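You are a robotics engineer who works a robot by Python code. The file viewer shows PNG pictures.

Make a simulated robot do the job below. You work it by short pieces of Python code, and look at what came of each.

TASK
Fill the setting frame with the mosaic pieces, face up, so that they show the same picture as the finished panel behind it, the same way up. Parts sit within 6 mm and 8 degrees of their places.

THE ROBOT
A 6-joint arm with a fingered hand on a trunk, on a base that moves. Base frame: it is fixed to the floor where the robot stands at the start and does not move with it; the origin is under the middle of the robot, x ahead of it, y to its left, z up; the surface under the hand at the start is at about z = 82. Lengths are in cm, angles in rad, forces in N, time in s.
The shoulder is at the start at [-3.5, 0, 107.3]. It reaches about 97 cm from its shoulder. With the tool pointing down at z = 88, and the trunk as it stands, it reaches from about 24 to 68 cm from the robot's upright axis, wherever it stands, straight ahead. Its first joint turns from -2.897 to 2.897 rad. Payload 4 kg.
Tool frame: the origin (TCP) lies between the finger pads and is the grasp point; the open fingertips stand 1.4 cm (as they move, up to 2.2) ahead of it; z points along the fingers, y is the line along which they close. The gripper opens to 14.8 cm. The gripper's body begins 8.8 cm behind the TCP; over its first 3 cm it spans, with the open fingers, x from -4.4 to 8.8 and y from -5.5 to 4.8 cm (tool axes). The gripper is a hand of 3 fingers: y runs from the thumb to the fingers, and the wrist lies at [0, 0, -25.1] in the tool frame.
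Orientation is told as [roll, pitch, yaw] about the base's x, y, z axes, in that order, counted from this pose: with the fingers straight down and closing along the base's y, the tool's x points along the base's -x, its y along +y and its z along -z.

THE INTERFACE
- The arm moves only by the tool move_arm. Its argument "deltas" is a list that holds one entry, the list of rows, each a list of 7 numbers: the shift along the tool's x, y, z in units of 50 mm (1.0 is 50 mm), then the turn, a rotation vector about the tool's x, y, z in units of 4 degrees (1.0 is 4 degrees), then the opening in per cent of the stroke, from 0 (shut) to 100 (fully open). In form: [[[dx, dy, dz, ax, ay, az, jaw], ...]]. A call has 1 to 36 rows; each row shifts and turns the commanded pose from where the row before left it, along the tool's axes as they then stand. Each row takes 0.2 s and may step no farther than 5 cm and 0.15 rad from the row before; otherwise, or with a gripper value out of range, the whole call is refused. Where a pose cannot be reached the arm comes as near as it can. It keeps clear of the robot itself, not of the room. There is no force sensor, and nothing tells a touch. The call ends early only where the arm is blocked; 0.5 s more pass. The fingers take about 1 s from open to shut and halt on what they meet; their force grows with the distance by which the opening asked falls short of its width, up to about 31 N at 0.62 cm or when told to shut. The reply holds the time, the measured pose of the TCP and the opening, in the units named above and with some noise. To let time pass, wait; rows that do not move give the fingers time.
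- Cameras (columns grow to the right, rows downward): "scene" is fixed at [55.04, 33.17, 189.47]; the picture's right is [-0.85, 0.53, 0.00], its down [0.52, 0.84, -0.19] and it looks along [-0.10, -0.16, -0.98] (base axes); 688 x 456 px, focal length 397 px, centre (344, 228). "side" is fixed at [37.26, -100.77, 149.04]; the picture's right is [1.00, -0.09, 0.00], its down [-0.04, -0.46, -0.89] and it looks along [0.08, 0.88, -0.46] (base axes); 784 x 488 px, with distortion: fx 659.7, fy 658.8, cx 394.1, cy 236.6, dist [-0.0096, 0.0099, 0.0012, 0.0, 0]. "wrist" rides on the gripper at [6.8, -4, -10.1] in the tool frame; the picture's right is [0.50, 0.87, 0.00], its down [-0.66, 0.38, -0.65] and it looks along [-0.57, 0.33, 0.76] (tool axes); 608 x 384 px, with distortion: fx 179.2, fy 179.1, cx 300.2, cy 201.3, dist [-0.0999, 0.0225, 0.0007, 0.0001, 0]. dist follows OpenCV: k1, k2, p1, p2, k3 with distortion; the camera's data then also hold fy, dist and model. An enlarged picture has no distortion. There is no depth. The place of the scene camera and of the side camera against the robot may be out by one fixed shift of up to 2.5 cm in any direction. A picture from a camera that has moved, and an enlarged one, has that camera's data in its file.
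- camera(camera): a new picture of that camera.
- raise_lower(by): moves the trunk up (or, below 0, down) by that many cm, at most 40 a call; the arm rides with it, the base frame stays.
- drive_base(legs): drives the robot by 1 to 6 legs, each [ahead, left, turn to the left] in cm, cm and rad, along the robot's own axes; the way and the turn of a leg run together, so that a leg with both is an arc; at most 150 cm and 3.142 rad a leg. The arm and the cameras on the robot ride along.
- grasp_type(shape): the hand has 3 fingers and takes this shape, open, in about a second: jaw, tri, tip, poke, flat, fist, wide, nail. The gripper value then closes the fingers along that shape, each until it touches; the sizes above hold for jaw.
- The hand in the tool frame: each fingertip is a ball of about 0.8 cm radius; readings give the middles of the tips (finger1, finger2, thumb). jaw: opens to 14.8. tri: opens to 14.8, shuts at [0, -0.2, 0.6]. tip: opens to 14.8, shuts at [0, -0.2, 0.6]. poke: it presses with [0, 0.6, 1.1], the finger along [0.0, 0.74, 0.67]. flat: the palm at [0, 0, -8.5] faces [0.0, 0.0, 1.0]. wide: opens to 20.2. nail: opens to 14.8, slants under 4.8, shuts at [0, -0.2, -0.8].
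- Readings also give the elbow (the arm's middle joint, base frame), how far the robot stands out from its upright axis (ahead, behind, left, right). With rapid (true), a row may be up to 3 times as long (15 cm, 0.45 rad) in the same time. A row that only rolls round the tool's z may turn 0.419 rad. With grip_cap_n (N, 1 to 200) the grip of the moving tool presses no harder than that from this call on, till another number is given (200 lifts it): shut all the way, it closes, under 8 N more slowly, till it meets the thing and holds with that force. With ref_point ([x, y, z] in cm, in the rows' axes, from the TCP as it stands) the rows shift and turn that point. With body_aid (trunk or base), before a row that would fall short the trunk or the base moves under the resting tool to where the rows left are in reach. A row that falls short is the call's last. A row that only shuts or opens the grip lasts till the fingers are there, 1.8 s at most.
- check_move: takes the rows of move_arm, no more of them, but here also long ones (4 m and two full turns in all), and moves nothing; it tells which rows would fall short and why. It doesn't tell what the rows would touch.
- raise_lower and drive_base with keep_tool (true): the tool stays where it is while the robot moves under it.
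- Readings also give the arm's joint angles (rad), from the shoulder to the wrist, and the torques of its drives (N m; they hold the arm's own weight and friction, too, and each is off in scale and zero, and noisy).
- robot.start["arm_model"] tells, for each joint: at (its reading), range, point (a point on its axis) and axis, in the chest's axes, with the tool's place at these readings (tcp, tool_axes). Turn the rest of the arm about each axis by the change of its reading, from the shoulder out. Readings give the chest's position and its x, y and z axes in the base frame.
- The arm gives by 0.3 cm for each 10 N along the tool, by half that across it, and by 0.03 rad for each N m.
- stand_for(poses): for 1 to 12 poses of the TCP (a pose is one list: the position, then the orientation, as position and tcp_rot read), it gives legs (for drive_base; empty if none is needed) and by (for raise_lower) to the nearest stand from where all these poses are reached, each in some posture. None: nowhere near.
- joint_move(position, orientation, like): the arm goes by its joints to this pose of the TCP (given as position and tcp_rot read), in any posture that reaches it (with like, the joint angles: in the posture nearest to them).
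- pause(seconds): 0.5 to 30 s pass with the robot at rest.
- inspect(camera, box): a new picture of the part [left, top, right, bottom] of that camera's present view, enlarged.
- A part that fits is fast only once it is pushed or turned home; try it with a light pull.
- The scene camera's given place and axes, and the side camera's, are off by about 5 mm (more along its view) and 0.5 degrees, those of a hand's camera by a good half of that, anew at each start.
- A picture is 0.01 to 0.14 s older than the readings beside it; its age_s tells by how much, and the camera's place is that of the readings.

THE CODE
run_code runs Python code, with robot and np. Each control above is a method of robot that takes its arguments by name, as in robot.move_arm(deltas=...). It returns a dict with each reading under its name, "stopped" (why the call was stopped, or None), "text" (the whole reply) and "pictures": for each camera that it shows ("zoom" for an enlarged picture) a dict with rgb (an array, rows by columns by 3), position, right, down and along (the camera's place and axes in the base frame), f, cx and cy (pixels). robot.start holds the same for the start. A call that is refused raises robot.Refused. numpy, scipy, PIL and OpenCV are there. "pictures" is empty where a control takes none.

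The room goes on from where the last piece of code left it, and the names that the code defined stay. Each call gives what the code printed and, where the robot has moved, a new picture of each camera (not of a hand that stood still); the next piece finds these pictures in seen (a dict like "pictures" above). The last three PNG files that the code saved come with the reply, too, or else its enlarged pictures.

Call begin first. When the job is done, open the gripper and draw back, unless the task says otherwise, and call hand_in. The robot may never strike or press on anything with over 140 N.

Request:
begin()

```text
The code runs in /workdir/runs/start0.
clock: 0.0
position: [27.52, 21.05, 109.9]
tcp_rot: [0.0, -0.002, 0.0]
width: 14.76
shape: jaw
fingertips: [[7.12, 4.08, 0.6], [-7.1, 4.09, 0.65], [-0.05, -8.17, 0.58]]
joint angles: [-0.679, -0.131, 0.0, 1.958, -0.115, 1.183, -0.855]
joint torques: [-0.53, -9.17, 0.23, -7.32, 0.11, 0.01, 0.05]
elbow: [1.73, -0.85, 144.34]
trunk travel left (down, up): [-22.5, 9.2]
robot x, y, heading: [0.08, -0.09, 0.005]
stands out: [35.8, 30.2, 33.2, 26.0]
chest position: [-6.39, 0.05, 107.78]
chest axes: [[0.9857, 0.0, -0.1686], [0.0, 1.0, 0.0], [0.1686, 0.0, 0.9857]]
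at 0 s; pictures: scene, wrist, side
```

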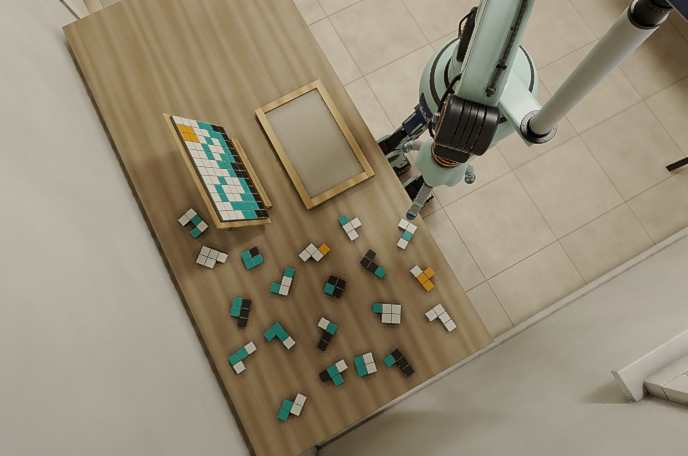

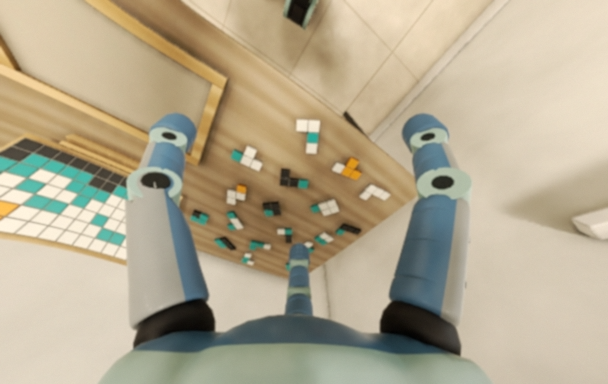

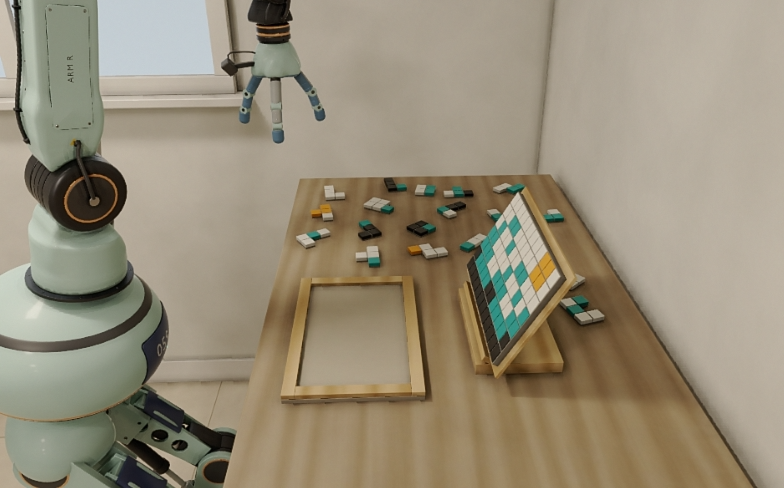

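```python
import json
print({k:v for k,v in robot.start.items() if k not in('pictures','text')})
for k,p in robot.start['pictures'].items(): print(k,{a:b for a,b in p.items() if a!='rgb'},p['rgb'].shape)
from PIL import Image
def sv(p,n): Image.fromarray(np.asarray(p['rgb']).astype('uint8')).save(n)
z1=robot.inspect(camera='scene',box=[150,95,290,235])['pictures']['zoom']; sv(z1,'a.png')
print({a:b for a,b in z1.items() if a!='rgb'},z1['rgb'].shape)
z2=robot.inspect(camera='scene',box=[165,195,465,435])['pictures']['zoom']; sv(z2,'b.png')
print({a:b for a,b in z2.items() if a!='rgb'},z2['rgb'].shape)
z3=robot.inspect(camera='side',box=[440,180,620,390])['pictures']['zoom']; sv(z3,'c.png')
```

```text
{'stopped': None, 'clock': 0.0, 'position': [27.52, 21.05, 109.9], 'tcp_rot': [0.0, -0.002, 0.0], 'width': 14.76, 'shape': 'jaw', 'fingertips': [[7.12, 4.08, 0.6], [-7.1, 4.09, 0.65], [-0.05, -8.17, 0.58]], 'joint angles': [-0.679, -0.131, 0.0, 1.958, -0.115, 1.183, -0.855], 'joint torques': [-0.53, -9.17, 0.23, -7.32, 0.11, 0.01, 0.05], 'elbow': [1.73, -0.85, 144.34], 'trunk travel left (down, up)': [-22.5, 9.2], 'robot x, y, heading': [0.08, -0.09, 0.005], 'stands out': [35.8, 30.2, 33.2, 26.0], 'chest position': [-6.39, 0.05, 107.78], 'chest axes': [[0.9857, 0.0, -0.1686], [0.0, 1.0, 0.0], [0.1686, 0.0, 0.9857]], 'arm_model': {'at': [-0.67858, -0.13073, 0.0, 1.95861, -0.11467, 1.18368, -0.85573], 'range': [[-2.86234, 2.86234], [-1.46608, 2.05949], [0.0, 0.0], [0.03491, 2.56563], [-2.86234, 2.86234], [-2.00713, 2.00713], [-3.00197, 3.00197]], 'point': [[3.0, 0.0, -16.75], [3.0, 0.0, 0.0], [1.86, -0.92, 11.14], [2.13, -0.7, 37.62], [11.21, 6.62, 38.48], [28.9, 20.89, 32.51], [30.09, 20.89, 25.61]], 'axis': [[0.0, 0.0, -1.0], [-0.6277, 0.7784, 0.0], [0.0, 0.0, 0.0], [-0.6277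, 0.7784, 0.0], [0.7528, 0.6071, -0.2542], [-0.6463, 0.7551, -0.1106], [0.1687, 0.0, -0.9857]], 'slides': [False, False, False, False, False, False, False], 'tcp': [33.13, 20.89, 7.8], 'tool_axes': [[-0.9857, 0.0, -0.1687], [0.0, 1.0, 0.0], [0.1687, 0.0, -0.9857]]}}
scene {'position': array([ 55.04,  33.17, 189.47]), 'right': array([-0.8507,  0.5257,  0.    ]), 'down': array([ 0.5161,  0.8351, -0.1905]), 'along': array([-0.1001, -0.162 , -0.9817]), 'f': 397.3, 'cx': 344.0, 'cy': 228.0, 'age_s': 0.055} (456, 688, 3)
wrist {'position': array([ 20.68,  17.  , 119.96]), 'right': array([-0.5015,  0.8651, -0.0012]), 'down': array([0.6544, 0.3802, 0.6536]), 'along': array([ 0.5659,  0.327 , -0.7568]), 'f': 179.2, 'cx': 300.2, 'cy': 201.3, 'fy': 179.1, 'dist': array([-0.0999,  0.0225,  0.0007,  0.0001,  0.    ]), 'model': 'radial', 'age_s': 0.021} (384, 608, 3)
side {'position': array([  37.26, -100.77,  149.04]), 'right': array([ 0.9958, -0.092 ,  0.    ]), 'down': array([-0.0422, -0.457 , -0.8885]), 'along': array([ 0.0817,  0.8847, -0.4589]), 'f': 659.7, 'cx': 394.1, 'cy': 236.6, 'fy': 658.8, 'dist': array([-0.0096,  0.0099,  0.0012,  0.    ,  0.    ]), 'model': 'radial', 'age_s': 0.063} (488, 784, 3)
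{'position': array([ 55.04,  33.17, 189.47]), 'right': array([-0.8507,  0.5257,  0.    ]), 'down': array([ 0.5161,  0.8351, -0.1905]), 'along': array([-0.1001, -0.162 , -0.9817]), 'f': 1294.1, 'cx': 747.9, 'cy': 433.2, 'age_s': 0.055} (456, 688, 3)
{'position': array([ 55.04,  33.17, 189.47]), 'right': array([-0.8507,  0.5257,  0.    ]), 'down': array([ 0.5161,  0.8351, -0.1905]), 'along': array([-0.1001, -0.162 , -0.9817]), 'f': 754.9, 'cx': 399.1, 'cy': 62.7, 'age_s': 0.055} (456, 688, 3)
at 0 s; pictures: a.png, b.png, c.png
```

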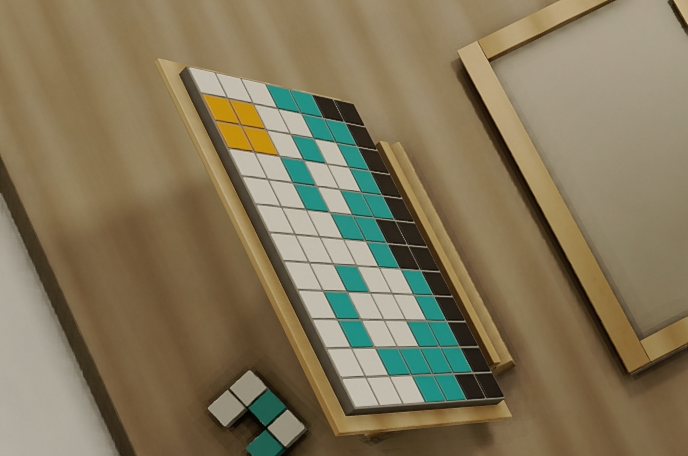

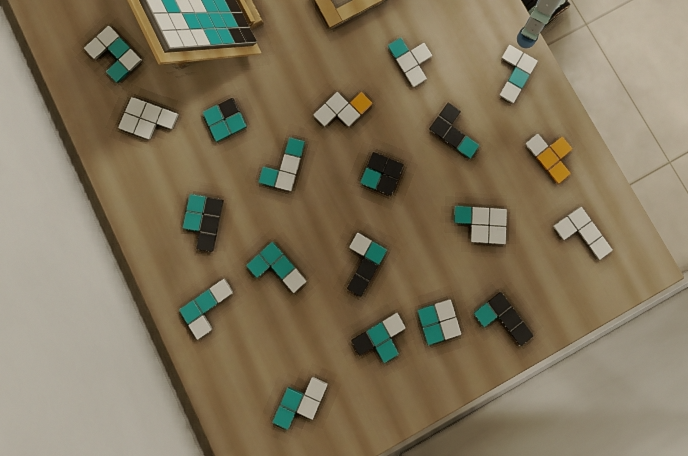

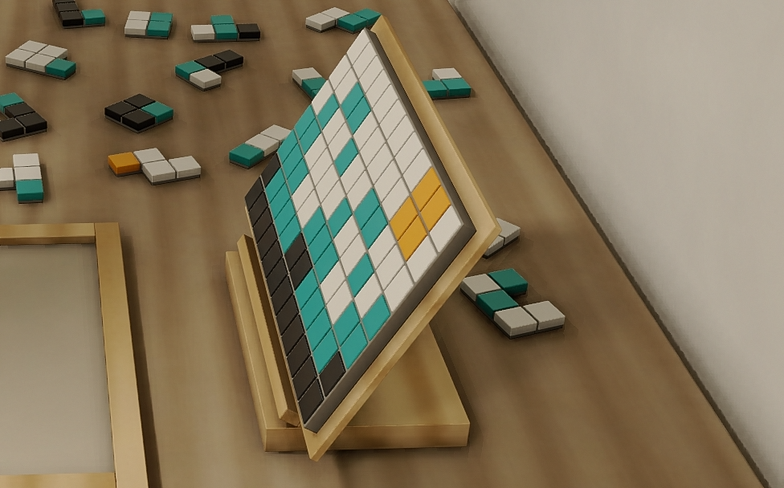

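```python
import cv2
def proj(p,P):
    P=np.asarray(P,float); d=P-p['position']
    x=d@p['right']; y=d@p['down']; z=d@p['along']
    x=x/z; y=y/z
    if 'dist' in p and p['dist'] is not None:
        k1,k2,p1,p2,k3=p['dist']; r2=x*x+y*y; g=1+k1*r2+k2*r2*r2+k3*r2**3
        x,y=x*g+2*p1*x*y+p2*(r2+2*x*x), y*g+p1*(r2+2*y*y)+2*p2*x*y
    return np.stack([p['cx']+p['f']*x,p['cy']+p.get('fy',p['f'])*y],-1)
def ray(p,uv):
    uv=np.atleast_2d(np.asarray(uv,float))
    x=(uv[:,0]-p['cx'])/p['f']; y=(uv[:,1]-p['cy'])/p.get('fy',p['f'])
    if 'dist' in p and p['dist'] is not None:
        k1,k2,p1,p2,k3=p['dist']; x0,y0=x.copy(),y.copy()
        for i in range(30):
            r2=x*x+y*y; g=1+k1*r2+k2*r2*r2+k3*r2**3
            x,y=(x0-2*p1*x*y-p2*(r2+2*x*x))/g,(y0-p1*(r2+2*y*y)-2*p2*x*y)/g
    return p['along'][None]+x[:,None]*p['right'][None]+y[:,None]*p['down'][None]
def onz(p,uv,z):
    r=ray(p,uv); t=(z-p['position'][2])/r[:,2]
    return p['position'][None]+t[:,None]*r
def ortho(p,x0,x1,y0,y1,z,s=20):
    # picture: up = +x, left = +y
    H=int(round((x1-x0)*s)); W=int(round((y1-y0)*s))
    X=x1-(np.arange(H)+.5)/s; Y=y1-(np.arange(W)+.5)/s
    P=np.stack([np.repeat(X[:,None],W,1),np.repeat(Y[None],H,0),np.full((H,W),z)],-1)
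    uv=proj(p,P).astype('float32')-0.5
    h,w=p['rgb'].shape[:2]
    ok=(uv[...,0]>=1)&(uv[...,0]<w-2)&(uv[...,1]>=1)&(uv[...,1]<h-2)&(((P-p['position'])@p['along'])>0)
    im=cv2.remap(np.asarray(p['rgb']).astype('uint8'),uv[...,0],uv[...,1],cv2.INTER_LINEAR)
    im[~ok]=0
    return im,ok
S=robot.start['pictures']['scene']
print(onz(S,[[255,110],[319,79],[374,174],[308,210],[494,341],[254,456],[63,27],[160,420]],82))
zs=[]
for cx in (200,290,380,470):
    for cy in (105,165,225,285,345,405):
        zs.append(robot.inspect(camera='scene',box=[cx-57,cy-38,cx+57,cy+38])['pictures']['zoom'])
def mosaic(zs,*a,**k):
    acc=None
    for p in zs:
        im,ok=ortho(p,*a,**k)
        w=cv2.distanceTransform(ok.astype('uint8'),cv2.DIST_L2,3)
        if acc is None: acc=np.zeros(im.shape); ws=np.zeros(w.shape)
        w=np.minimum(w,1000)**2
        acc+=im*w[...,None]; ws+=w
    return (acc/np.maximum(ws,1e-6)[...,None]).astype('uint8')
m=mosaic(zs,20,90,-25,75,83,s=14)
Image.fromarray(m).save('m.png')
```

```text
[[ 47.74262409 -28.14286046  82.        ]
 [ 26.68965092 -26.83901395  82.        ]
 [ 28.67497227   6.65586404  82.        ]
 [ 49.91549057   5.83840092  82.        ]
 [ 26.56224819  61.59637951  82.        ]
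 [ 93.33678174  52.68909201  82.        ]
 [ 84.23147415 -82.91635314  82.        ]
 [109.41677998  32.98050654  82.        ]]
at 0 s; pictures: m.png
```

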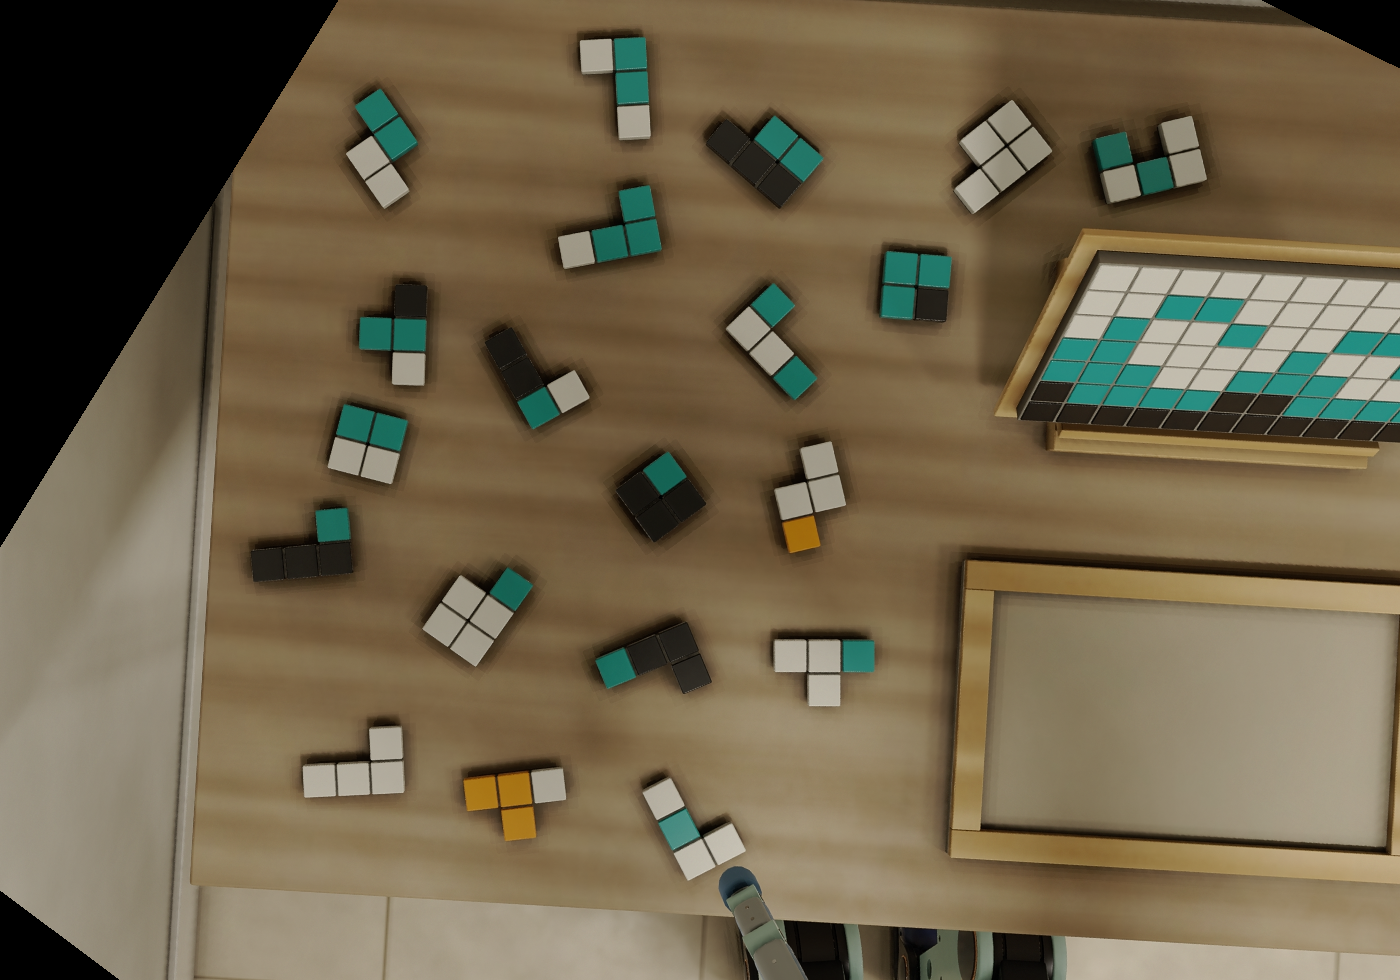

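```python
zp=robot.inspect(camera='scene',box=[160,105,285,232])['pictures']['zoom']; sv(zp,'a.png')
print({a:b for a,b in zp.items() if a!='rgb'})
# corners in z1 picture: top-left (as seen from the robot), top-right, bottom-right, bottom-left
src=np.float32([[354,407],[187,67],[355,103],[504,397]])
src=np.float32([[354,407],[188,68],[355,103],[504,397]])
dst=np.float32([[20,20],[20+720,20],[20+720,20+420],[20,20+420]])
Hh=cv2.getPerspectiveTransform(src,dst)
r=cv2.warpPerspective(np.asarray(z1['rgb']).astype('uint8'),Hh,(760,460))
Image.fromarray(r).save('b.png')
zf=robot.inspect(camera='side',box=[270,265,440,410])['pictures']['zoom']; sv(zf,'c.png')
```

```text
{'position': array([ 55.04,  33.17, 189.47]), 'right': array([-0.8507,  0.5257,  0.    ]), 'down': array([ 0.5161,  0.8351, -0.1905]), 'along': array([-0.1001, -0.162 , -0.9817]), 'f': 1426.5, 'cx': 780.3, 'cy': 441.6, 'age_s': 0.055}
at 0 s; pictures: a.png, b.png, c.png
```

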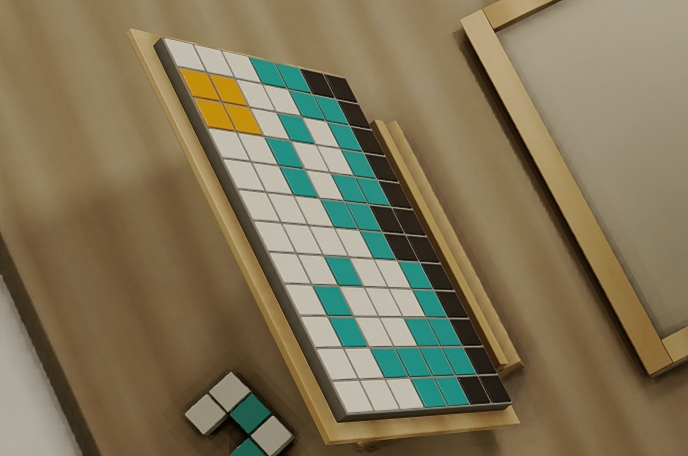

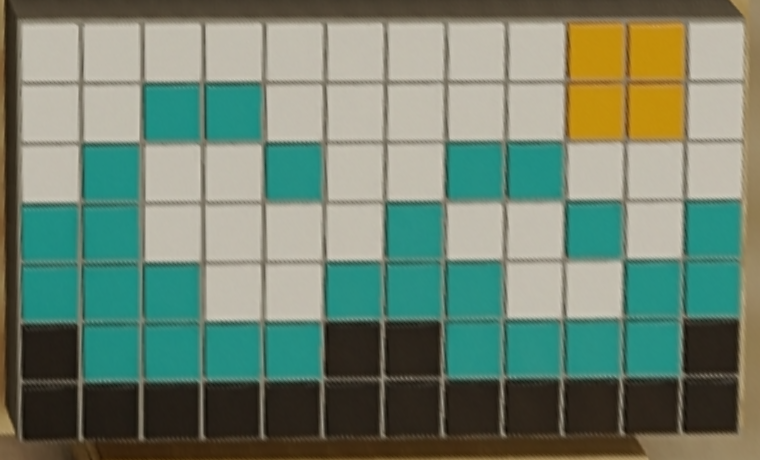

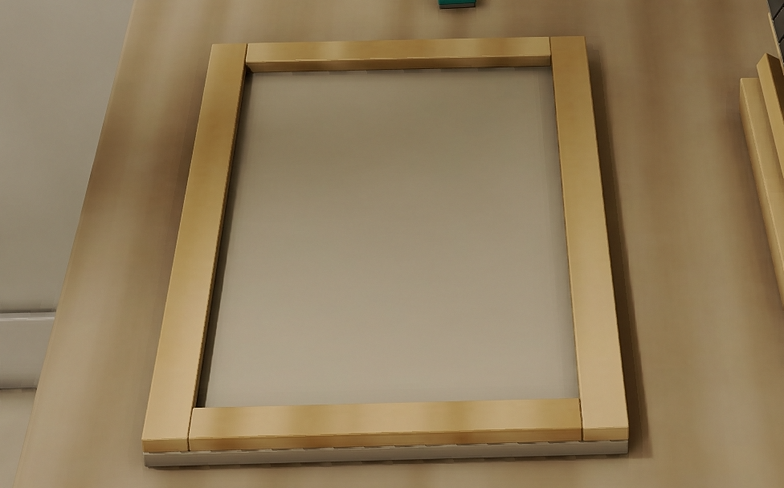

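```python
PAT=["WWWWWWWWWOOW","WWTTWWWWWOOW","WTWWTWWTTWWW","TTWWWWTWWTWT","TTTWWTTTWWTT","KTTTTKKTTTTK","KKKKKKKKKKKK"]
raw={1:[('T',376,108),('T',396,138),('W',367,157),('W',387,187)],
2:[('W',596,55),('T',630,53),('T',632,87),('W',634,121)],
3:[('K',728,140),('K',754,163),('K',779,186),('T',776,137),('T',801,160)],
4:[('W',1009,123),('W',1030,147),('W',982,144),('W',1004,168),('W',976,191)],
5:[('T',1113,150),('W',1121,184),('T',1155,176),('W',1187,168),('W',1180,135)],
6:[('W',576,249),('T',609,243),('T',643,237),('T',637,203)],
7:[('T',901,268),('T',935,270),('T',898,302),('K',932,304)],
8:[('T',773,305),('W',748,328),('W',771,353),('T',795,377)],
9:[('K',410,300),('T',409,334),('W',408,368),('T',376,333)],
10:[('K',507,347),('K',522,378),('T',538,408),('W',568,392)],
11:[('T',356,422),('T',389,431),('W',347,455),('W',380,465)],
12:[('T',665,473),('K',637,492),('K',684,500),('K',657,520)],
13:[('W',819,460),('W',827,493),('W',793,500),('O',801,534)],
14:[('K',268,564),('K',302,562),('K',336,559),('T',333,525)],
15:[('T',510,590),('W',491,617),('W',464,597),('W',444,624),('W',472,644)],
16:[('T',616,667),('K',647,654),('K',678,641),('K',691,673)],
17:[('W',790,655),('W',824,655),('T',858,655),('W',824,689)],
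18:[('W',320,780),('W',353,778),('W',387,777),('W',385,743)],
19:[('O',481,792),('O',514,789),('W',548,785),('O',518,823)],
20:[('W',663,798),('T',678,828),('W',694,859),('W',724,844)]}
def R2(a): return np.array([[np.cos(a),-np.sin(a)],[np.sin(a),np.cos(a)]])
PC={}
for k,c in raw.items():
    xy=np.array([[90-v/14,75-u/14] for _,u,v in c])
    d=xy[1]-xy[0]; a=np.arctan2(d[1],d[0]); a=(a+np.pi/4)%(np.pi/2)-np.pi/4
    g=np.round((xy-xy[0])@R2(a)/2.42).astype(int)
    A=g-g.mean(0); B=xy-xy.mean(0)
    a=np.arctan2((A[:,0]*B[:,1]-A[:,1]*B[:,0]).sum(),(A*B).sum())
    sc=(B*(A@R2(a).T)).sum()/(A*A).sum()
    PC[k]=dict(col=[x[0] for x in c],g=g,a=a,c=xy.mean(0))
    print(k,g.tolist(),round(np.degrees(a),1),xy.mean(0).round(1),round(sc,3))
# grid coords: gx=6-row, gy=11-col
opts={}
for k,p in PC.items():
    L=[]
    for q in range(4):
        g=np.round(p['g']@R2(q*np.pi/2).T).astype(int)
        for ox in range(-4,11):
            for oy in range(-4,16):
                cs=g+[ox,oy]
                if cs.min()<0 or cs[:,0].max()>6 or cs[:,1].max()>11: continue
                if all(PAT[6-a][11-b]==c for (a,b),c in zip(cs,p['col'])): L.append((q,[tuple(map(int,x)) for x in cs]))
    opts[k]=L
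print({k:len(v) for k,v in opts.items()})
sols=[]
def solve(used,rem,cur):
    if not rem: sols.append(dict(cur)); return
    av={k:[o for o in opts[k] if not(set(o[1])&used)] for k in rem}
    k=min(av,key=lambda k:len(av[k]))
    for o in av[k]:
        cur[k]=o; solve(used|set(o[1]),rem-{k},cur); del cur[k]
solve(set(),set(PC),{})
print(len(sols))
for s in sols[:6]:
    G=np.zeros((7,12),int)
    for k,o in s.items():
        for a,b in o[1]: G[6-a,11-b]=k
    print(G); print({k:round((np.degrees(o[0]*np.pi/2-PC[k]['a'])+180)%360-180) for k,o in sorted(s.items())})
```

```text
1 [[0, 0], [-1, 0], [-1, 1], [-2, 1]] 34.3 [79.5 47.8] 2.536
2 [[0, 0], [0, -1], [-1, -1], [-2, -1]] 3.4 [84.4 30.5] 2.433
3 [[0, 0], [0, -1], [0, -2], [1, -1], [1, -2]] -41.7 [78.8 20.2] 2.434
4 [[0, 0], [-1, 0], [0, 1], [-1, 1], [-1, 2]] 39.0 [79.   3.6] 2.412
5 [[0, 0], [-1, 0], [-1, -1], [-1, -2], [0, -2]] 13.1 [78.4 -7.2] 2.443
6 [[0, 0], [0, -1], [0, -2], [1, -2]] 10.2 [73.4 31. ] 2.442
7 [[0, 0], [0, -1], [-1, 0], [-1, -1]] -4.2 [69.6  9.5] 2.435
8 [[0, 0], [0, 1], [-1, 1], [-2, 1]] 43.5 [65.7 19.9] 2.418
9 [[0, 0], [-1, 0], [-2, 0], [-1, 1]] -1.7 [66.2 46.4] 2.41
10 [[0, 0], [-1, 0], [-2, 0], [-2, -1]] 27.2 [62.8 36.9] 2.432
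11 [[0, 0], [0, -1], [-1, 0], [-1, -1]] -15.5 [58.3 48.7] 2.465
12 [[0, 0], [0, 1], [-1, 0], [-1, 1]] 35.3 [54.6 27.8] 2.408
13 [[0, 0], [-1, 0], [-1, 1], [-2, 1]] 12.7 [54.5 17.1] 2.44
14 [[0, 0], [0, -1], [0, -2], [1, -2]] 4.5 [50.5 52.9] 2.431
15 [[0, 0], [-1, 0], [-1, 1], [-2, 1], [-2, 0]] -35.8 [46.1 41. ] 2.379
16 [[0, 0], [0, -1], [0, -2], [-1, -2]] 22.3 [42.9 28. ] 2.409
17 [[0, 0], [0, -1], [0, -2], [-1, -1]] -0.0 [42.6 16.1] 2.429
18 [[0, 0], [0, -1], [0, -2], [1, -2]] 2.8 [35.  49.2] 2.396
19 [[0, 0], [0, -1], [0, -2], [-1, -1]] 6.0 [33.1 38.2] 2.422
20 [[0, 0], [-1, 0], [-2, 0], [-2, -1]] 26.6 [30.6 25.7] 2.441
{1: 7, 2: 5, 3: 6, 4: 14, 5: 5, 6: 8, 7: 3, 8: 9, 9: 4, 10: 1, 11: 7, 12: 4, 13: 1, 14: 7, 15: 10, 16: 4, 17: 16, 18: 19, 19: 3, 20: 11}
1
[[15 15 20 20 18 18 18 13 13 19 19 19]
 [15 15 15 20 18  4  4  4 13 13 19 17]
 [ 6 11 11 20  8  4  4  2  2  2 17 17]
 [ 6 11 11  1  8  8  8  2  5  5  5 17]
 [ 6  6  1  1 10 10  7  7  5  9  5 16]
 [12 12  1  3  3 10  7  7 14  9  9 16]
 [12 12  3  3  3 10 14 14 14  9 16 16]]
{1: 146, 2: 87, 3: 42, 4: 141, 5: 167, 6: -100, 7: -86, 8: 47, 9: -178, 10: 153, 11: 106, 12: -35, 13: 77, 14: -4, 15: -54, 16: -112, 17: -90, 18: 177, 19: -6, 20: 153}
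at 0 s; pictures: none, as the robot has not moved
```

```python
import time
SOL=sols[0]
def show(r,keys=('clock','position','tcp_rot','width','fingertips','stopped')): print({k:r.get(k) for k in keys})
r=robot.grasp_type(shape='nail'); show(r)
for w in (32,20):
    r=robot.move_arm(deltas=[[[0,0,0,0,0,0,w]]]); show(r)
print(r['text'])
z=robot.inspect(camera='side',box=[215,65,345,165])['pictures']['zoom']; sv(z,'a.png')
z=robot.inspect(camera='wrist',box=[200,100,400,300])['pictures']['zoom']; sv(z,'b.png')
```

```text
{'clock': 0.9, 'position': [27.52, 21.05, 109.9], 'tcp_rot': [0.0, -0.002, 0.0], 'width': 14.76, 'fingertips': [[7.12, 4.08, 0.6], [-7.1, 4.09, 0.65], [-0.05, -8.17, 0.58]], 'stopped': None}
{'clock': 3.4, 'position': [27.52, 21.05, 109.9], 'tcp_rot': [0.0, -0.002, 0.0], 'width': 4.86, 'fingertips': [[2.69, 1.5, -0.76], [-2.74, 1.63, -0.7], [-0.02, -3.19, -0.65]], 'stopped': None}
{'clock': 4.8, 'position': [27.52, 21.05, 109.9], 'tcp_rot': [0.0, -0.002, 0.0], 'width': 2.77, 'fingertips': [[1.93, 1.07, -0.99], [-1.9, 1.12, -0.93], [0.07, -2.26, -0.81]], 'stopped': None}
clock: 4.8
position: [27.52, 21.05, 109.9]
tcp_rot: [0.0, -0.002, 0.0]
width: 2.77
shape: nail
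fingertips: [[1.93, 1.07, -0.99], [-1.9, 1.12, -0.93], [0.07, -2.26, -0.81]]
joint angles: [-0.679, -0.131, 0.0, 1.958, -0.115, 1.183, -0.855]
joint torques: [-0.5, -9.33, 0.34, -7.3, 0.08, 0.0, 0.02]
elbow: [1.73, -0.85, 144.34]
joints allow a turn about the tool's z of: [3.84, -2.094]
trunk travel left (down, up): [-22.5, 9.2]
robot x, y, heading: [0.08, -0.09, 0.005]
stands out: [34.4, 30.2, 33.2, 26.0]
chest position: [-6.39, 0.05, 107.78]
chest axes: [[0.9857, 0.0, -0.1686], [0.0, 1.0, 0.0], [0.1686, 0.0, 0.9857]]
at 5 s; pictures: scene, wrist, side, a.png, b.png
```

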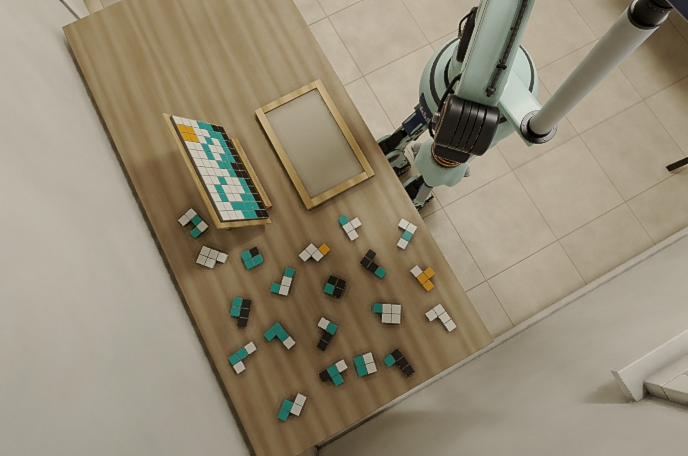

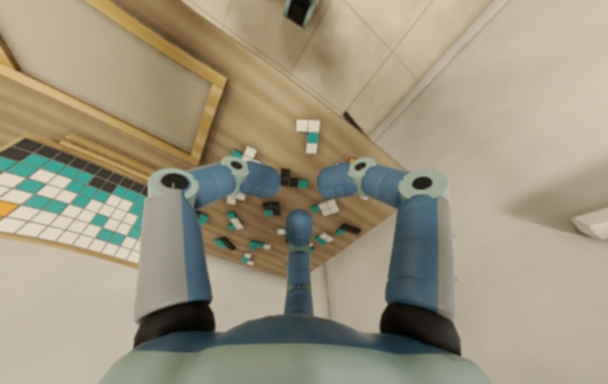

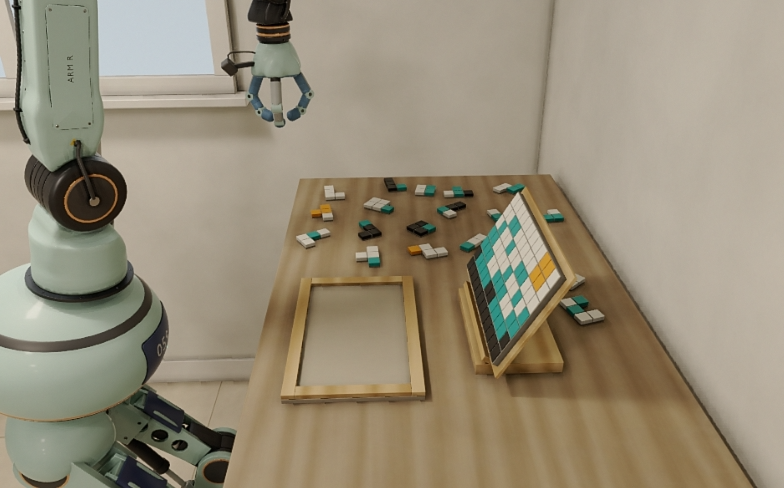

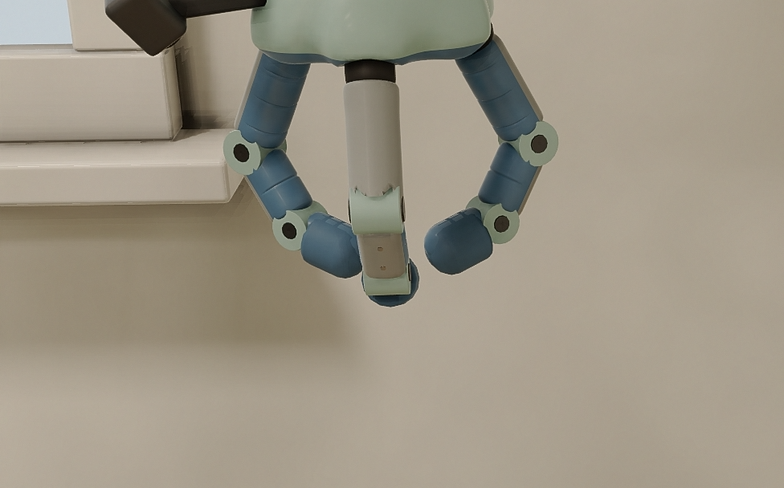

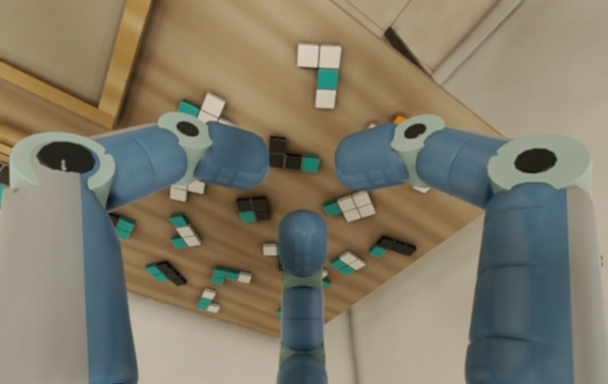

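```python
for sh in ('tip','tri','jaw'):
    r=robot.grasp_type(shape=sh)
    for w in (45,35,25,15):
        r=robot.move_arm(deltas=[[[0,0,0,0,0,0,w]]]); print(sh,w,r['width'],r['fingertips'])
        if w==25:
            z=robot.inspect(camera='side',box=[215,65,345,165])['pictures']['zoom']; sv(z,sh+'.png')
for k,p in PC.items():
    r=robot.stand_for(poses=[[p['c'][0],p['c'][1],83,0,0,0],[p['c'][0],p['c'][1],90,0,0,0]])
    print(k,p['c'].round(0),r.get('legs'),r.get('by'))
print(r['text'])
```

```text
tip 45 6.62 [[3.54, 2.06, 0.58], [-3.46, 1.99, 0.58], [-0.04, -4.14, 0.66]]
tip 35 4.82 [[2.75, 1.62, 0.54], [-2.74, 1.63, 0.55], [-0.02, -3.24, 0.52]]
tip 25 3.57 [[2.12, 1.2, 0.54], [-2.11, 1.18, 0.58], [-0.01, -2.5, 0.59]]
tip 15 2.1 [[1.22, 0.71, 0.37], [-1.2, 0.72, 0.4], [0.01, -1.53, 0.42]]
tri 45 6.56 [[3.47, 1.95, 0.62], [-3.49, 1.97, 0.55], [-0.01, -4.01, 0.6]]
tri 35 5.13 [[2.85, 1.69, 0.45], [-2.85, 1.63, 0.52], [-0.04, -3.41, 0.6]]
tri 25 3.55 [[1.85, 1.09, 0.38], [-1.74, 1.15, 0.34], [-0.01, -2.19, 0.38]]
tri 15 2.0 [[1.17, 0.69, 0.4], [-1.19, 0.67, 0.44], [-0.07, -1.54, 0.49]]
jaw 45 6.64 [[3.52, 2.12, 0.61], [-3.44, 2.11, 0.56], [0.02, -4.22, 0.61]]
jaw 35 4.79 [[2.63, 1.48, 0.53], [-2.57, 1.41, 0.45], [0.02, -3.23, 0.6]]
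jaw 25 3.58 [[2.23, 1.19, 0.48], [-2.24, 1.11, 0.56], [0.0, -2.62, 0.62]]
jaw 15 1.96 [[1.02, 0.64, 0.3], [-1.05, 0.64, 0.27], [0.0, -1.44, 0.41]]
1 [79. 48.] [[22.5, 22.5, 0.0]] -10.0
2 [84. 30.] [[22.5, 22.5, 0.0]] -10.0
3 [79. 20.] [[22.5, 15.0, 0.0]] -10.0
4 [79.  4.] [[22.5, 0.0, 0.0]] -10.0
5 [78. -7.] [[22.5, -7.5, 0.0]] -10.0
6 [73. 31.] [[22.5, 22.5, 0.0]] -10.0
7 [70. 10.] [[15.0, 7.5, 0.0]] 0.0
8 [66. 20.] [[15.0, 0.0, 0.0]] 0.0
9 [66. 46.] [[15.0, 30.0, 0.0]] 0.0
10 [63. 37.] [[15.0, 15.0, 0.0]] 0.0
11 [58. 49.] [[15.0, 15.0, 0.0]] 0.0
12 [55. 28.] [[7.5, 0.0, 0.0]] 0.0
13 [55. 17.] [[7.5, 0.0, 0.0]] 0.0
14 [51. 53.] [[15.0, 15.0, 0.0]] 0.0
15 [46. 41.] [[7.5, 7.5, 0.0]] 0.0
16 [43. 28.] [] 0.0
17 [43. 16.] [] 0.0
18 [35. 49.] [[0.0, 7.5, 0.0]] 0.0
19 [33. 38.] [] 0.0
20 [31. 26.] [] 0.0
legs: []
by: 0.0
at 23 s; pictures: scene, wrist, side, tip.png, tri.png, jaw.png
```

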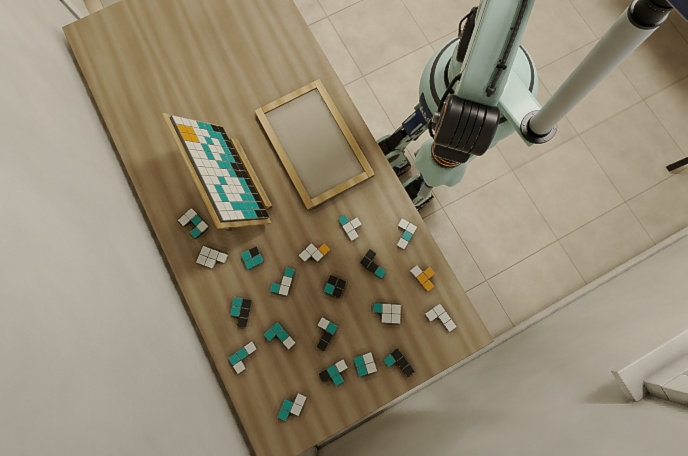

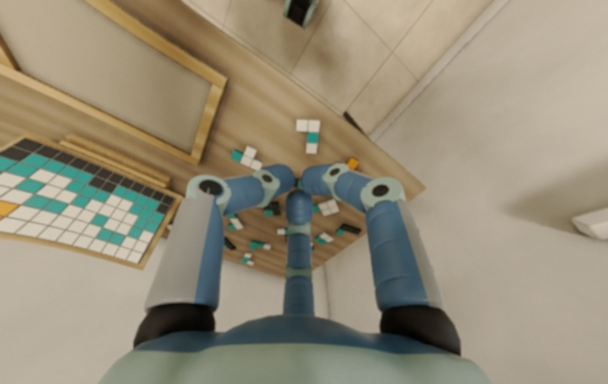

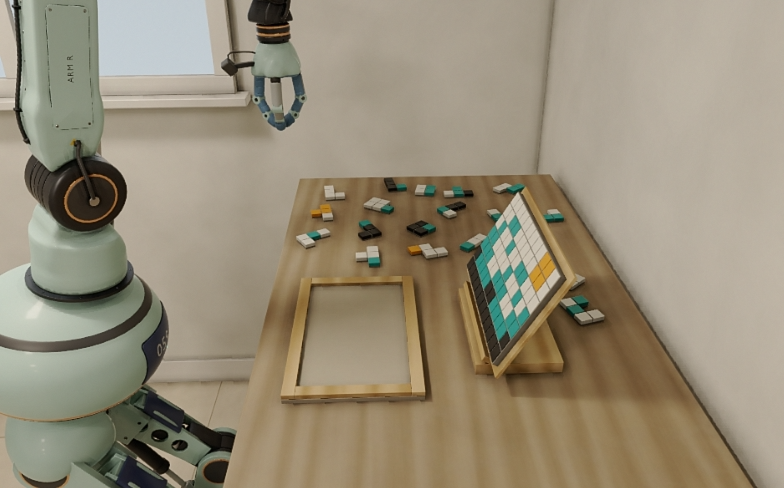

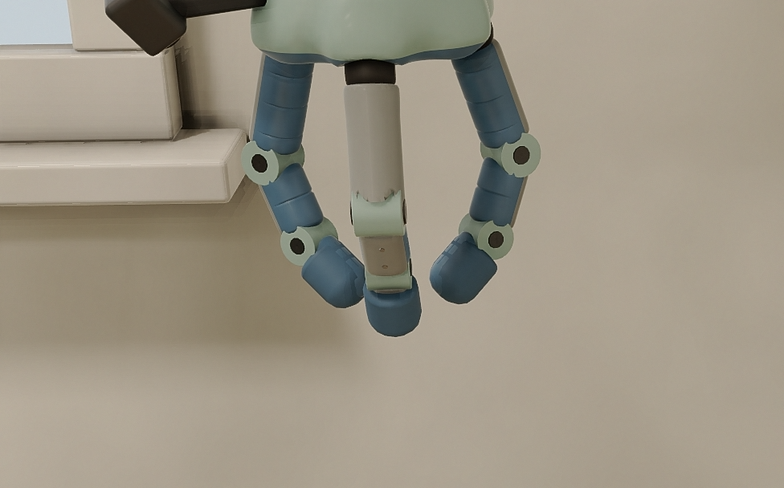

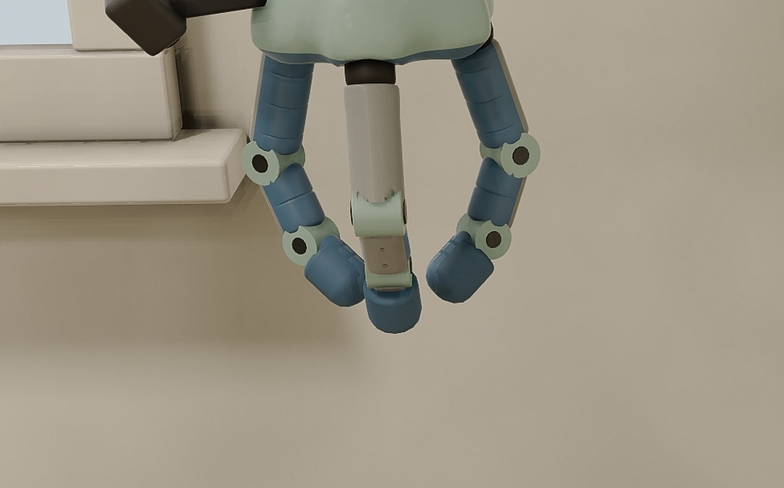

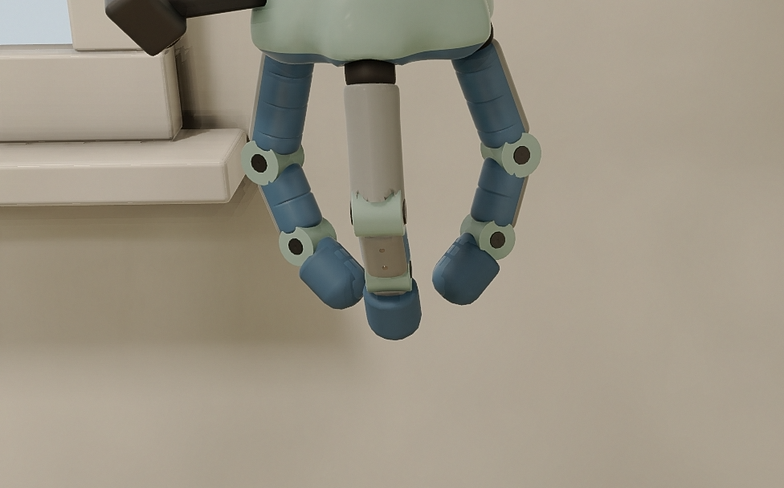

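```python
from scipy.spatial.transform import Rotation as Rot
R0=np.diag([-1.,1,-1])
def Rtool(rpy): return Rot.from_euler('xyz',rpy).as_matrix()@R0
ST={'r':robot.pause(seconds=0.5),'jaw':15}
def upd(r):
    if 'position' in r: ST['r']=r
    if r.get('stopped'): print('STOPPED',r['stopped'])
    return r
def pose(r=None):
    r=r or ST['r']; return np.array(r['position'],float),Rtool(r['tcp_rot'])
def yaw_now(): return ST['r']['tcp_rot'][2]
def rows_to(p0,Ra,p1,Rb,jaw,step=4.0,astep=0.13,dyaw=None,nmin=1):
    if dyaw is None:
        rv=Rot.from_matrix(Rb@Ra.T).as_rotvec(); rest=np.zeros(3)
    else:
        rv=np.array([0,0,dyaw]); rest=Rot.from_matrix(Rb@(Rot.from_rotvec(rv).as_matrix()@Ra).T).as_rotvec()
    n=max(nmin,int(np.ceil(np.linalg.norm(p1-p0)/step)),int(np.ceil((np.linalg.norm(rv)+np.linalg.norm(rest))/astep)))
    rows=[];Rp=Ra;pp=p0
    for i in range(1,n+1):
        s=i/n; Rn=Rot.from_rotvec(rest*s).as_matrix()@Rot.from_rotvec(rv*s).as_matrix()@Ra; pn=p0+(p1-p0)*s
        rows.append(list(Rp.T@(pn-pp)/5)+list(np.degrees(Rot.from_matrix(Rp.T@Rn).as_rotvec())/4)+[jaw])
        Rp,pp=Rn,pn
    return [[float(x) for x in r] for r in rows]
def goto(p,yaw=None,jaw=None,step=4.0,rp=(0,0),dyaw=None,**kw):
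    p0,Ra=pose()
    if yaw is None: yaw=yaw_now()+(dyaw or 0)
    if jaw is not None: ST['jaw']=jaw
    rows=rows_to(p0,Ra,np.array(p,float),Rtool([rp[0],rp[1],yaw]),ST['jaw'],step,dyaw=dyaw)
    for i in range(0,len(rows),36):
        r=upd(robot.move_arm(deltas=[rows[i:i+36]],**kw))
        if r.get('stopped'): break
    return r
def grip(w,**kw):
    ST['jaw']=w; return upd(robot.move_arm(deltas=[[[0,0,0,0,0,0,w]]],**kw))
def zoom(cam,box,name=None):
    z=robot.inspect(camera=cam,box=[int(round(b)) for b in box])['pictures']['zoom']
    if name: sv(z,name)
    return z
def zoomat(cam,P,half,name=None):
    c=robot.camera(camera=cam)['pictures'][cam]; u,v=proj(c,P); h,w=c['rgb'].shape[:2]
    hh=half*h/w; u=np.clip(u,half,w-half); v=np.clip(v,hh,h-hh)
    return zoom(cam,[u-half,v-hh,u+half,v+hh],name)
grip(60)
r=goto([42.6,16.1,92],0); show(r); print(r['text'])
zw=zoomat('wrist',[42.6,16.1,83],90,'a.png'); print({a:b for a,b in zw.items() if a!='rgb'})
zz=zoomat('side',[42.6,16.1,83],65,'b.png')
```

```text
{'clock': 26.3, 'position': [42.41, 15.67, 91.77], 'tcp_rot': [0.001, 0.004, 0.001], 'width': 8.77, 'fingertips': [[4.49, 2.65, 0.58], [-4.51, 2.63, 0.57], [-0.06, -5.16, 0.53]], 'stopped': None}
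clock: 26.3
position: [42.41, 15.67, 91.77]
tcp_rot: [0.001, 0.004, 0.001]
width: 8.77
shape: jaw
fingertips: [[4.49, 2.65, 0.58], [-4.51, 2.63, 0.57], [-0.06, -5.16, 0.53]]
joint angles: [-0.346, 0.34, 0.0, 1.847, -0.077, 0.799, -1.176]
joint torques: [-1.03, -16.96, 0.31, -5.54, 0.04, 0.01, 0.06]
elbow: [17.32, 5.24, 138.32]
joints allow a turn about the tool's z of: [4.189, -1.745]
trunk travel left (down, up): [-22.5, 9.2]
robot x, y, heading: [0.08, -0.09, 0.005]
stands out: [49.8, 30.2, 33.2, 26.0]
chest position: [-6.4, 0.04, 107.78]
chest axes: [[0.9857, 0.0, -0.1684], [0.0, 1.0, 0.0], [0.1684, 0.0, 0.9857]]
{'position': array([ 35.63,  11.76, 101.91]), 'right': array([-0.5007,  0.8656,  0.0019]), 'down': array([0.6578, 0.379 , 0.651 ]), 'along': array([ 0.5628,  0.3271, -0.7591]), 'f': 568.1, 'cx': 297.7, 'cy': 377.7, 'age_s': 0.03}
at 26 s; pictures: scene, wrist, side, a.png, b.png
```

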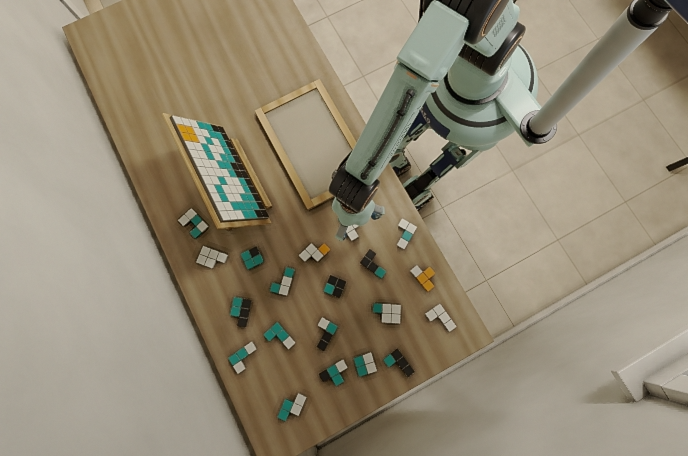

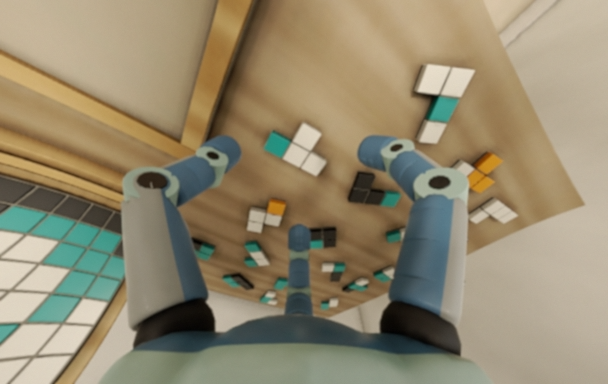

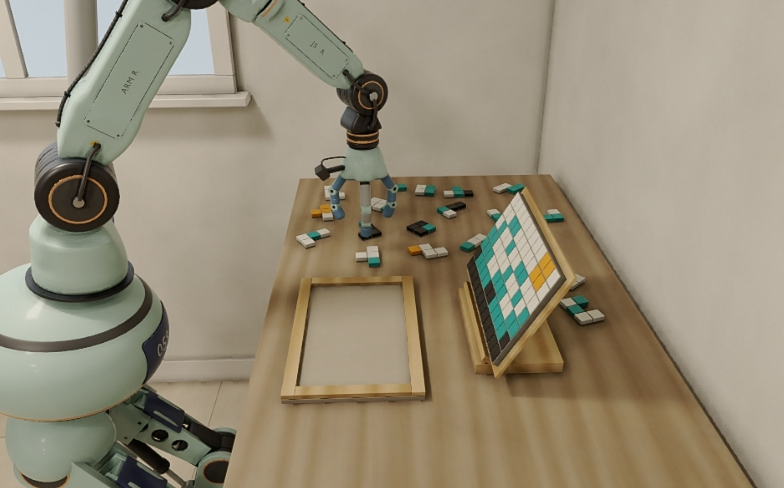

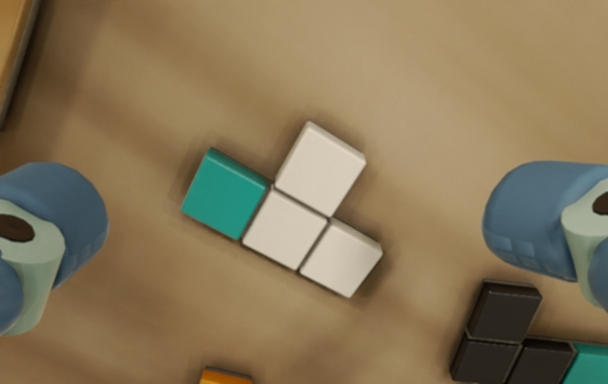

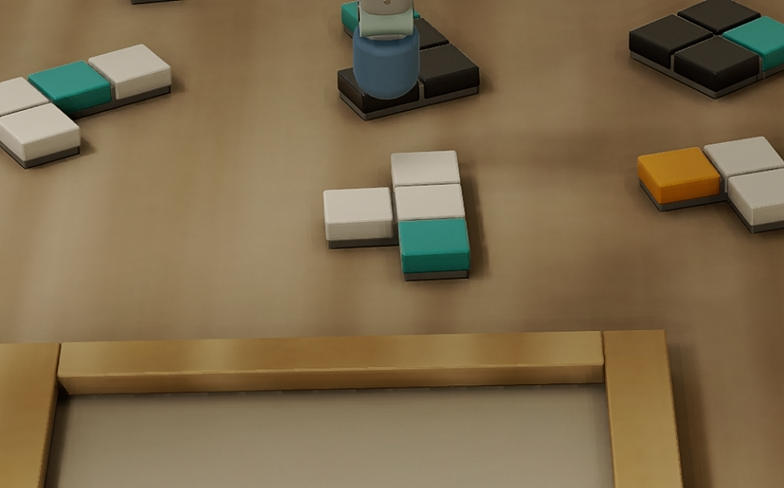

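```python
CAL=[]
def settle(p,yaw,n=2,tol=0.06):
    for i in range(n):
        q,_=pose()
        if np.linalg.norm(q-np.array(p))<tol and abs((yaw_now()-yaw+np.pi)%(2*np.pi)-np.pi)<0.004: break
        goto(p,yaw)
    return ST['r']
grip(80)
for p,yw in (([42.6,16.1,88],0),([42.6,16.1,88],0.8),([40,19,92],1.5),([42.6,16.1,88],-1.0),([39,17,95],-2.0),([42.6,16.1,88],-2.8),([38,13,88],-1.5),([46,20,90],-0.5)):
    r=goto(p,yw); a=r['position']; r=upd(robot.pause(seconds=0.5))
    z=zoomat('wrist',[42.6,16.1,83],100)
    full=robot.camera(camera='wrist')['pictures']['wrist']
    CAL.append((r,z,full)); print(p,yw,a,r['position'],r['tcp_rot'],r['joint angles'])
def tile(ims,nc):
    h=max(i.shape[0] for i in ims); w=max(i.shape[1] for i in ims); nr=-(-len(ims)//nc)
    o=np.zeros((nr*h,nc*w,3),'uint8')
    for k,i in enumerate(ims): o[k//nc*h:k//nc*h+i.shape[0],k%nc*w:k%nc*w+i.shape[1]]=i
    return o
def sva(a,n): Image.fromarray(np.asarray(a).astype('uint8')).save(n)
sva(tile([ortho(z,35,50,8.5,23.5,83.2,s=24)[0] for _,z,_ in CAL],4),'a.png')
sva(tile([z['rgb'] for _,z,_ in CAL[:4]],2),'b.png')
```

```text
[42.6, 16.1, 88] 0 [42.55, 16.0, 87.83] [42.54, 16.0, 87.86] [0.0, 0.001, -0.001] [-0.346, 0.408, 0.0, 1.864, -0.087, 0.71, -1.162]
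[42.6, 16.1, 88] 0.8 [42.89, 16.64, 88.22] [42.91, 16.63, 88.21] [0.001, 0.001, 0.799] [-0.353, 0.412, 0.0, 1.845, -0.087, 0.728, -1.957]
[40, 19, 92] 1.5 [39.97, 18.87, 92.06] [39.94, 18.86, 92.08] [-0.006, 0.0, 1.499] [-0.429, 0.311, 0.0, 1.895, -0.103, 0.78, -2.573]
[42.6, 16.1, 88] -1.0 [42.49, 16.12, 88.22] [42.53, 16.12, 88.21] [-0.002, 0.007, -0.995] [-0.344, 0.407, 0.0, 1.859, -0.077, 0.721, -0.178]
[39, 17, 95] -2.0 [39.15, 16.89, 94.97] [39.12, 16.9, 94.94] [0.005, 0.002, -2.002] [-0.403, 0.23, 0.0, 1.923, -0.091, 0.831, 0.888]
[42.6, 16.1, 88] -2.8 [42.56, 16.27, 87.8] [42.53, 16.27, 87.82] [0.001, -0.005, -2.798] [-0.351, 0.412, 0.0, 1.861, -0.089, 0.717, 1.641]
[38, 13, 88] -1.5 [37.83, 12.68, 88.17] [37.85, 12.71, 88.17] [0.001, 0.002, -1.505] [-0.309, 0.298, 0.0, 2.058, -0.08, 0.623, 0.304]
[46, 20, 90] -0.5 [46.04, 20.33, 90.01] [46.17, 20.3, 89.96] [-0.002, -0.002, -0.495] [-0.403, 0.476, 0.0, 1.667, -0.091, 0.845, -0.618]
at 48 s; pictures: scene, wrist, side, a.png, b.png
```

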